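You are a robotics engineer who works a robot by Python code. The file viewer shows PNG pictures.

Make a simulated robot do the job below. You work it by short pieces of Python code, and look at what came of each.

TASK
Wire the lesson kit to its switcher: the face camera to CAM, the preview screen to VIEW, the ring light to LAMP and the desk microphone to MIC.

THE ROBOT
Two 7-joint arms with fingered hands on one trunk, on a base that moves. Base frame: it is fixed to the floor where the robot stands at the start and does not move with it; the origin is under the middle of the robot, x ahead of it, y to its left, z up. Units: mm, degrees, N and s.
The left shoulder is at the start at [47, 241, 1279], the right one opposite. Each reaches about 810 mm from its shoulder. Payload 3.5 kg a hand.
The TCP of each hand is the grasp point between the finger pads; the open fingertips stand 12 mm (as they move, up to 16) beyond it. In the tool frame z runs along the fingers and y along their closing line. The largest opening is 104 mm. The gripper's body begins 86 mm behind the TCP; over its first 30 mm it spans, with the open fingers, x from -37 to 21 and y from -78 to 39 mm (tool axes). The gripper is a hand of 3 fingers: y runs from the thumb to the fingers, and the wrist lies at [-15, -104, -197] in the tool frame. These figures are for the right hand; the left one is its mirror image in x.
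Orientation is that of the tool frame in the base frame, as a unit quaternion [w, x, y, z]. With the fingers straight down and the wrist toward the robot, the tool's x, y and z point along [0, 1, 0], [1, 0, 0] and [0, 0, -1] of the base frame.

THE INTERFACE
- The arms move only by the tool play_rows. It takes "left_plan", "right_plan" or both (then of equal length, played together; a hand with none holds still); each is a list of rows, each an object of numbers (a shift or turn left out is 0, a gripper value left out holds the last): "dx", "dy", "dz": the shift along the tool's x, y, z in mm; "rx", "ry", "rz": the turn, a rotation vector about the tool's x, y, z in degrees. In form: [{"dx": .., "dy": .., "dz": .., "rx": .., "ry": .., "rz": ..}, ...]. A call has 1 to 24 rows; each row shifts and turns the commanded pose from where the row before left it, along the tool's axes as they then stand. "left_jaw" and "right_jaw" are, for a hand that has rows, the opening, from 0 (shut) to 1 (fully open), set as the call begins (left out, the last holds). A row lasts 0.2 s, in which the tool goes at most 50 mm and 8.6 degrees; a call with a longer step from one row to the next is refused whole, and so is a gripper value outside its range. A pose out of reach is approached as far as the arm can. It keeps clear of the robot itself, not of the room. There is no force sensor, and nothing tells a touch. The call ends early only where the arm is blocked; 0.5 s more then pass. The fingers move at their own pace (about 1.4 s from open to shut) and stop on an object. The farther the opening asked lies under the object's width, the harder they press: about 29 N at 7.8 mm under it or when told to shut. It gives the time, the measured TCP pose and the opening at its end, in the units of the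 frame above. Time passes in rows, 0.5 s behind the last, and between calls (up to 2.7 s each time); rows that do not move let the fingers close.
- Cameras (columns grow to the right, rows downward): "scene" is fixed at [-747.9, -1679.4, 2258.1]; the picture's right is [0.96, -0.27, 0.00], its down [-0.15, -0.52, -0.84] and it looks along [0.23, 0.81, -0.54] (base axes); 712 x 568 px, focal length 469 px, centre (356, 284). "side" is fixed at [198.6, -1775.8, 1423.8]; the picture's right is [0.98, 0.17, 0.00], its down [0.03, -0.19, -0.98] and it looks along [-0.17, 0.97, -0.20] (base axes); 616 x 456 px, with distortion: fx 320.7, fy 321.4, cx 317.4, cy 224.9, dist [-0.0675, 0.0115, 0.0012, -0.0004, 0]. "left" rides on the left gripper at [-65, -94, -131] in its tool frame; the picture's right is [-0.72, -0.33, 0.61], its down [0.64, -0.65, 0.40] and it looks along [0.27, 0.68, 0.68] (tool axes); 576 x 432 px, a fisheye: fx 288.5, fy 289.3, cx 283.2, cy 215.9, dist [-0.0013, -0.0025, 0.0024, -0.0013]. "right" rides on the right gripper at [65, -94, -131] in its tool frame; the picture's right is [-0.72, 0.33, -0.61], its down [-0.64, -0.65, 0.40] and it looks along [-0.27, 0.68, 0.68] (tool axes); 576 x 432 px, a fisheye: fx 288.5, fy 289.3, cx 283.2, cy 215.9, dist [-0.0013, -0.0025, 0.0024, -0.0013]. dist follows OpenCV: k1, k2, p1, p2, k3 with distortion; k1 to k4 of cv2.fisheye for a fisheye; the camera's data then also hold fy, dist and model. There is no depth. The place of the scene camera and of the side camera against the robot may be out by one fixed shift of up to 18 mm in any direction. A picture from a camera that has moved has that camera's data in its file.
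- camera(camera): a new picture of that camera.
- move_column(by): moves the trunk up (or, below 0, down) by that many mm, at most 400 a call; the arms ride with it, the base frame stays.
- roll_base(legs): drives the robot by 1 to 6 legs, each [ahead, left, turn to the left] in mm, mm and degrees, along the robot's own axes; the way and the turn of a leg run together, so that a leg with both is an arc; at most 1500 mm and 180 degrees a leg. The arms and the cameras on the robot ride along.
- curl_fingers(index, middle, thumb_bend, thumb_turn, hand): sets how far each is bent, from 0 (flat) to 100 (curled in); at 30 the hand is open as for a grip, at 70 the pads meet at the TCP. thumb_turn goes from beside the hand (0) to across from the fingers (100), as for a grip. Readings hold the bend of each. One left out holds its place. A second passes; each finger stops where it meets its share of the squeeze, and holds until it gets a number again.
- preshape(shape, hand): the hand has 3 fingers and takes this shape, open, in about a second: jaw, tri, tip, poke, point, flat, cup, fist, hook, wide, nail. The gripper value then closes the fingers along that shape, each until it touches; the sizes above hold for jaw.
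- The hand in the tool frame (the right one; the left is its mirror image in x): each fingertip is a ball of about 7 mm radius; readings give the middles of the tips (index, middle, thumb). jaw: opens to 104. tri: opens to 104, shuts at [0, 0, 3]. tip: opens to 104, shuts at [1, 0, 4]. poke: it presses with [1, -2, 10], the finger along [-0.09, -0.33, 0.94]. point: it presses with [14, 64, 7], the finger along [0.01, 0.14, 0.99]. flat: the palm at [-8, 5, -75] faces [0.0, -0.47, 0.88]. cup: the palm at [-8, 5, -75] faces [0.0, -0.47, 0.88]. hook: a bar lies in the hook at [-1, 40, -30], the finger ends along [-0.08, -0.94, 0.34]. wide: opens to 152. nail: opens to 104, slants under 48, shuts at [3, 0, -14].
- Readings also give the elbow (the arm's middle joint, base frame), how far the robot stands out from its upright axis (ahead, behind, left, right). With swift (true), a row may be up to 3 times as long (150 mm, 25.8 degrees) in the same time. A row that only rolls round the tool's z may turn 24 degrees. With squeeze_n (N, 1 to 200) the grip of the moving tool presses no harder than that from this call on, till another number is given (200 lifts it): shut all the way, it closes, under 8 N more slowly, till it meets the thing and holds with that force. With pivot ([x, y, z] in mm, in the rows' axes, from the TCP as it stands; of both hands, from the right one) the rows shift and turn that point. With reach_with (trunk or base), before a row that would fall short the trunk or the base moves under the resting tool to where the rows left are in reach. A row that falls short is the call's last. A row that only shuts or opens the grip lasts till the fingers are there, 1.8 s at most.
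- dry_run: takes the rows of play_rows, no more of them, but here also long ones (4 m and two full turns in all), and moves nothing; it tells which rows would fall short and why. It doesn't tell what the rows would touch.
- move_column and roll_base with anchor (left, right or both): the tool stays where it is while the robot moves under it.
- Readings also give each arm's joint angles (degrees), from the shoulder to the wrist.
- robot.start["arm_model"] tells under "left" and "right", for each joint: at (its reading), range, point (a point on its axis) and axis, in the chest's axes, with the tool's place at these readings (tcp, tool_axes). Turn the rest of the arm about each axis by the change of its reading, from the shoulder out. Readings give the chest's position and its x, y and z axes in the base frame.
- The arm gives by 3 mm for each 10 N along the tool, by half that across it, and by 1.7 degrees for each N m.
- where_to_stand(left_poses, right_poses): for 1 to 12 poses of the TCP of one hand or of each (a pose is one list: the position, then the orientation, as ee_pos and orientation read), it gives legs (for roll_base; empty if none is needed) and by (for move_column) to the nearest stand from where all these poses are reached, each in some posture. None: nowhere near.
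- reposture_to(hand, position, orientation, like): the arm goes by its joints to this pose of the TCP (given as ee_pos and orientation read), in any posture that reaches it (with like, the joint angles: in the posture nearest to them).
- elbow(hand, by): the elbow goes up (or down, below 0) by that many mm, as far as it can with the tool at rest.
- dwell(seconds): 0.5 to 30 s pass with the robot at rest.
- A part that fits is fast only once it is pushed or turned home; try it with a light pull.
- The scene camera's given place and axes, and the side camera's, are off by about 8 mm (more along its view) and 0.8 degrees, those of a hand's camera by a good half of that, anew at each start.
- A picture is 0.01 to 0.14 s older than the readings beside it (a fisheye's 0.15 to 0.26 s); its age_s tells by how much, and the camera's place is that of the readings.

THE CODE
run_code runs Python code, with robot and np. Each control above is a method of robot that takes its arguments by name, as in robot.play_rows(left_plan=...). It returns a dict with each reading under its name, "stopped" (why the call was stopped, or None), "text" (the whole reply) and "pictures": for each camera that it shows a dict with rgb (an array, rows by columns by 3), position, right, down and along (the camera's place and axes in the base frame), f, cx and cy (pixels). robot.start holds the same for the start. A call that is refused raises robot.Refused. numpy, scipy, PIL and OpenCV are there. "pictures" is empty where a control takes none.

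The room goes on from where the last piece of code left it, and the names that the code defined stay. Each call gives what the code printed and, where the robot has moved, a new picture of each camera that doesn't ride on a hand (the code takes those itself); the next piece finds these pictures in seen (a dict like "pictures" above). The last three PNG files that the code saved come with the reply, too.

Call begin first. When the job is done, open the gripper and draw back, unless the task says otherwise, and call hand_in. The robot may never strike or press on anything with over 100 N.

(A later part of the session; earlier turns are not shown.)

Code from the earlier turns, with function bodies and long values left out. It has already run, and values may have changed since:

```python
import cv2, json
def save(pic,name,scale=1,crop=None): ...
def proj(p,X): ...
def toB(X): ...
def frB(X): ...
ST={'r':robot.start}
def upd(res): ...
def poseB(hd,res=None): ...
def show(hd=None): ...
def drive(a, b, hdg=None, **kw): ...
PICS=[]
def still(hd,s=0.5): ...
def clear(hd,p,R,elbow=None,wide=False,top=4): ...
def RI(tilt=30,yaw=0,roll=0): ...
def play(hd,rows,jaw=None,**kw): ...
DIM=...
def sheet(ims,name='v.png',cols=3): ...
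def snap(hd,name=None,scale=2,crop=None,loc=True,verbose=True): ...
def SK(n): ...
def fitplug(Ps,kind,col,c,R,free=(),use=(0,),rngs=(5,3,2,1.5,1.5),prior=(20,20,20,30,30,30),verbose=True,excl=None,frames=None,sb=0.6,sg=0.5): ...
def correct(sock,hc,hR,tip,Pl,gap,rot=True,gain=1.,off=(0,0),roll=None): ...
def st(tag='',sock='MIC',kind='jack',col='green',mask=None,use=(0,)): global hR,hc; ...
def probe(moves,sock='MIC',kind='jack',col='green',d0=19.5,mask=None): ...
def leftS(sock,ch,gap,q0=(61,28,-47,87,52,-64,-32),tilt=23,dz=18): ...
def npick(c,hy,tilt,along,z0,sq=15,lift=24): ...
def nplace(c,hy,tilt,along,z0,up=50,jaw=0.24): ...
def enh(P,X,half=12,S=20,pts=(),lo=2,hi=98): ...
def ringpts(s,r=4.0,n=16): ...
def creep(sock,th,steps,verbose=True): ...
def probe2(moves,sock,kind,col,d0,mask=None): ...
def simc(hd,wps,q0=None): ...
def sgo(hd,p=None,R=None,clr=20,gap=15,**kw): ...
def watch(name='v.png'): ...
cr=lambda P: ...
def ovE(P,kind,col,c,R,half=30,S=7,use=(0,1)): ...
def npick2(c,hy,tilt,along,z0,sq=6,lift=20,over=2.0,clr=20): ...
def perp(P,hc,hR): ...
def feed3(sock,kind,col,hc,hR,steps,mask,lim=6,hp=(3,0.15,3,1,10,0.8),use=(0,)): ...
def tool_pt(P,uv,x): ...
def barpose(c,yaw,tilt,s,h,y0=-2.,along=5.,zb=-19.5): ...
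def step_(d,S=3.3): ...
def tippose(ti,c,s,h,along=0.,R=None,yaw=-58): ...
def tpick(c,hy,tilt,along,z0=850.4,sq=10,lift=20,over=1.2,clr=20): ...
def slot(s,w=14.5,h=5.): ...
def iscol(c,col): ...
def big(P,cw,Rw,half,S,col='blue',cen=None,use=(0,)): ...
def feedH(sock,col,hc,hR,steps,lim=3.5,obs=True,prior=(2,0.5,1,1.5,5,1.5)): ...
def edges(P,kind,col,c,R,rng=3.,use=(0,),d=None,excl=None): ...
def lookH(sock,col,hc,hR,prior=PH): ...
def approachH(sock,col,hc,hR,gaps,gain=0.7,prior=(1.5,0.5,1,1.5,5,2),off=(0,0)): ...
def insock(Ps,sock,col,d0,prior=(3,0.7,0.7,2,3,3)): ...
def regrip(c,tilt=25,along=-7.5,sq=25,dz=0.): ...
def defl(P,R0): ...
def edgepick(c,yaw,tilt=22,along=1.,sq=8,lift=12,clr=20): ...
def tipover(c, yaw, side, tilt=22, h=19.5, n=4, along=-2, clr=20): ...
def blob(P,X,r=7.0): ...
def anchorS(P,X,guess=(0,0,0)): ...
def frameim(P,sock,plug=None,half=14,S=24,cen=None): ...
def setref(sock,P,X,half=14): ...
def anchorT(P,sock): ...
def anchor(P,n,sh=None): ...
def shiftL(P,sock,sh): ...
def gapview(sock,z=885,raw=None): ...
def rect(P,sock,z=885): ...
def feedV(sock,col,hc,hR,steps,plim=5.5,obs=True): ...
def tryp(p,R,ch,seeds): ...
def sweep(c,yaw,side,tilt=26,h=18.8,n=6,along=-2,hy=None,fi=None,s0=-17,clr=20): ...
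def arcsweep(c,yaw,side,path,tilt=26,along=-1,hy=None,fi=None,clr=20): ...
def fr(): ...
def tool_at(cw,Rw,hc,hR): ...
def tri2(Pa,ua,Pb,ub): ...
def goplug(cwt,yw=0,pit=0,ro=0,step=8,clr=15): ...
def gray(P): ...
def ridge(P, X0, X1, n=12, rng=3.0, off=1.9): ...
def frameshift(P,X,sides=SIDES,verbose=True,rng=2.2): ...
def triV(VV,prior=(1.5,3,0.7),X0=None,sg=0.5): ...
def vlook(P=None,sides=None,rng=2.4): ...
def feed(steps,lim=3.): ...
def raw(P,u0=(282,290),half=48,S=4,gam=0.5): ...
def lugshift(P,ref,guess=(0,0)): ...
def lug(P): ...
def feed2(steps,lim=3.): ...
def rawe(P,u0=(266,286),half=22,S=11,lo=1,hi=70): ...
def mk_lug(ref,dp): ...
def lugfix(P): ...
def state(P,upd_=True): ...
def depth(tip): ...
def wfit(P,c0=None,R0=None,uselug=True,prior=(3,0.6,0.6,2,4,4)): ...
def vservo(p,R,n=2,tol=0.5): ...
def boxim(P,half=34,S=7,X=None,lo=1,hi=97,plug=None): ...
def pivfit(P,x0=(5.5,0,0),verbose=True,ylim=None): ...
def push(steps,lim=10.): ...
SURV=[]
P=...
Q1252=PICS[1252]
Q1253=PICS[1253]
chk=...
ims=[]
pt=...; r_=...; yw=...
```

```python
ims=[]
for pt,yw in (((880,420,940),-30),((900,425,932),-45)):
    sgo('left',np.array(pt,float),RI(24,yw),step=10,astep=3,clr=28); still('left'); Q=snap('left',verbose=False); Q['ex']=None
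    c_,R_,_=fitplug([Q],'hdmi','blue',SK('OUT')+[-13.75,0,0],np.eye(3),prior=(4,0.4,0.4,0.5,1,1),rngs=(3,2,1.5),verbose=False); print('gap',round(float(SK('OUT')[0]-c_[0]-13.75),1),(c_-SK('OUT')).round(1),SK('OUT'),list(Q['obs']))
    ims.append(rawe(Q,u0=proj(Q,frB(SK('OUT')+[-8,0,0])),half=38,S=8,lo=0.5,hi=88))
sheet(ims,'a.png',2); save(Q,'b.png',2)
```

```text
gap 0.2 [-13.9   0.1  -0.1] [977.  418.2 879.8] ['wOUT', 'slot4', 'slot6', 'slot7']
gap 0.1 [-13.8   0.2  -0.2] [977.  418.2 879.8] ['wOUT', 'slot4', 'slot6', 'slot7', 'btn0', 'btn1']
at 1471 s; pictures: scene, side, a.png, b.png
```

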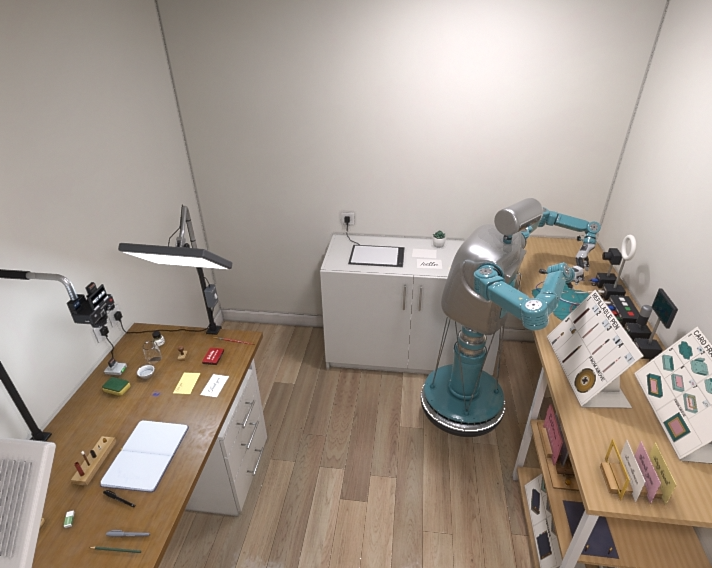

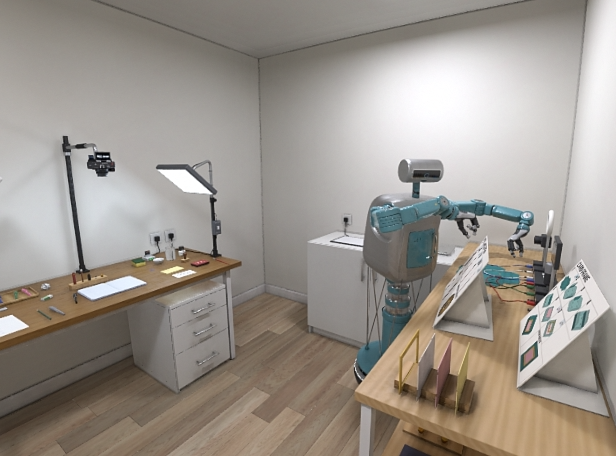

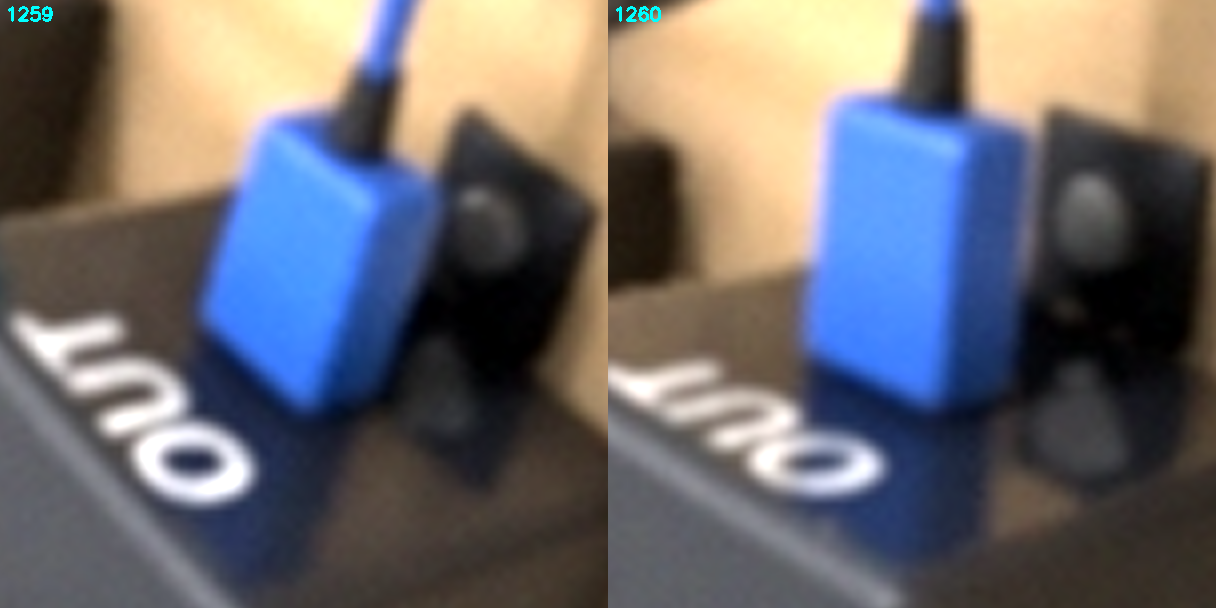

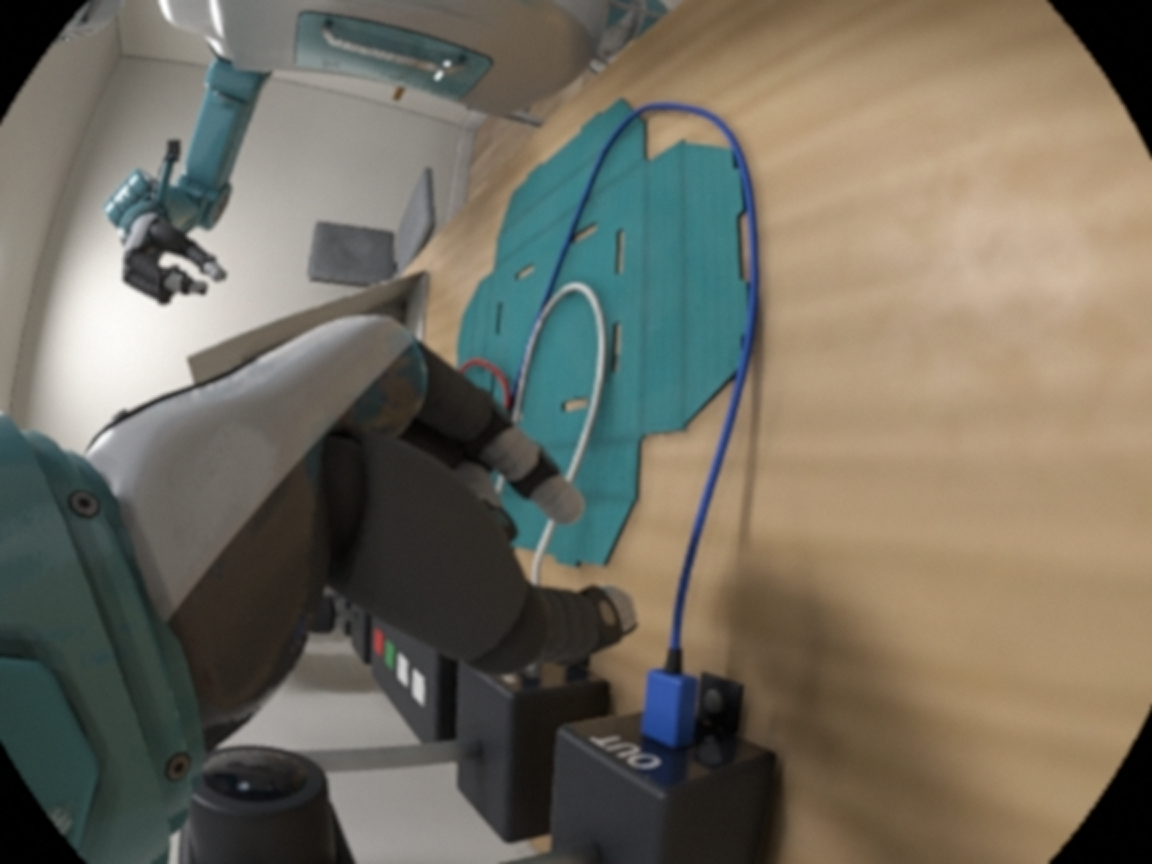

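```python
w=[(np.array([860,410,960.]),RI(24,-30)),(np.array([800,340,1060.]),RI(20,-20))]; print(simc('left',w))
for p2,R2_ in w: sgo('left',p2,R2_,step=20,astep=4,clr=28)
res=drive(160,149); print(res['stopped'])
play('left',[{},{}],jaw=1.); play('right',[{},{}],jaw=1.); upd(robot.dwell(seconds=3)); show()
print(clear('left',*poseB('left'),toB(ST['r']['left_elbow']),wide=True,top=2),clear('right',*poseB('right'),toB(ST['r']['right_elbow']),wide=True,top=2))
sc=robot.camera(camera='scene')['pictures']['scene']; sd=robot.camera(camera='side')['pictures']['side']; s0=robot.start['pictures']
def cr(p,b,S): return cv2.resize(np.asarray(p['rgb'])[b[1]:b[3],b[0]:b[2]],None,fx=S,fy=S,interpolation=cv2.INTER_CUBIC)
sheet([cr(s0['scene'],(490,210,712,530),3),cr(sc,(490,210,712,530),3)],'a.png',2)
sheet([cr(s0['side'],(400,190,616,456),3.5),cr(sd,(400,190,616,456),3.5)],'b.png',2)
```

```text
(0.004568878865907086, (61, 'camhead', 3), np.float64(288.57314495842695), array([ 84. , 105.8, -58.8, 123.9, 130.2, -69.8, -74.3]))
None
left B [ 627.   342.4 1057.6] x [0.882, -0.321, 0.343] y [-0.341, -0.94, -0.004] z [0.324, -0.113, -0.939] w 98.4 J [82.1, 106.2, -57.7, 123.9, 130.4, -69.2, -75.1] elbow [ 397.5  628.5 1194.3]
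right B [ 529.2    2.9 1102.5] x [-0.645, 0.764, 0.007] y [0.697, 0.584, 0.416] z [0.314, 0.273, -0.909] w 99.9 J [106.9, 42.2, -80.4, 132.5, 68.7, -44.0, 41.2] elbow [ 273.9 -364.2 1197.1]
t 1485.1 baseB [153.7 152.2] hdg -24.2 chest [ 208.3  125.5 1163.7] tilt 9.4 [-258.0, 496.0]
[('plant', (180, 'fore')), ('table', (192, 10))] [('panel_5', (165, 10)), ('panel_6', (165, 10))]
at 1485 s; pictures: scene, side, a.png, b.png
```

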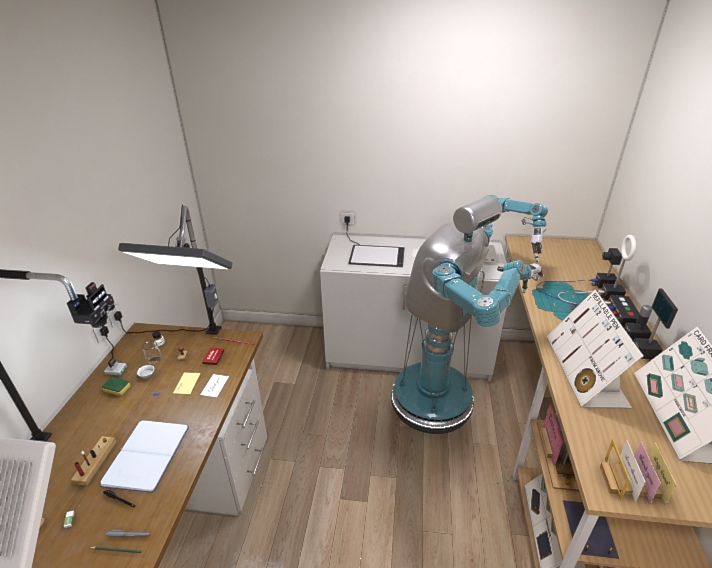

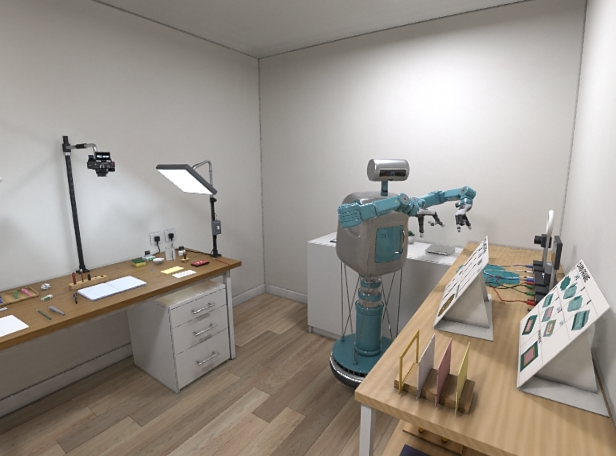

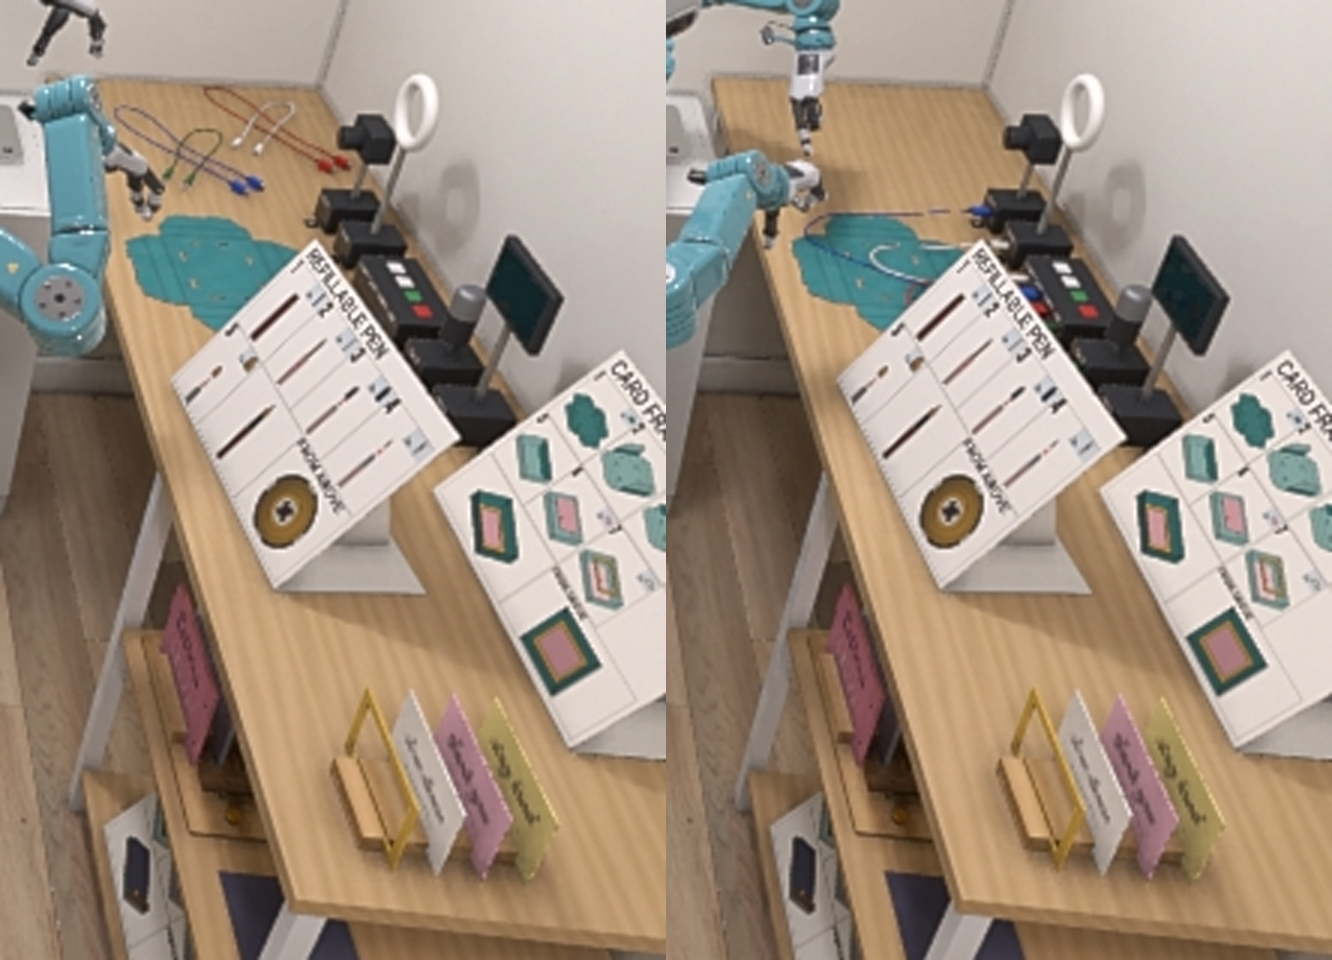

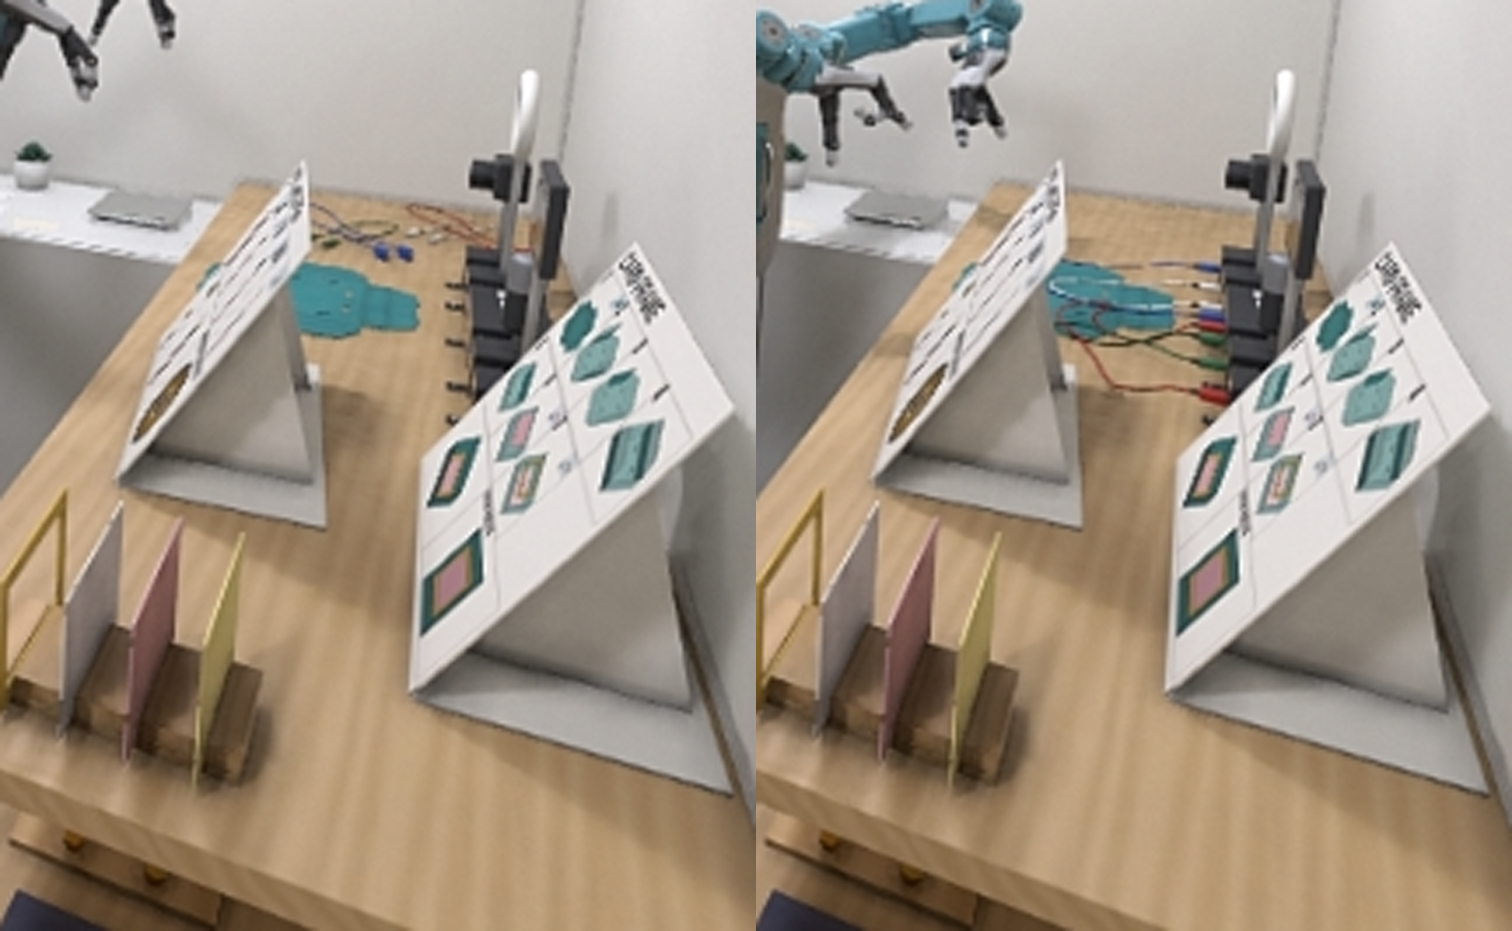

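Request:
hand_in()

```text
Handed in.
```

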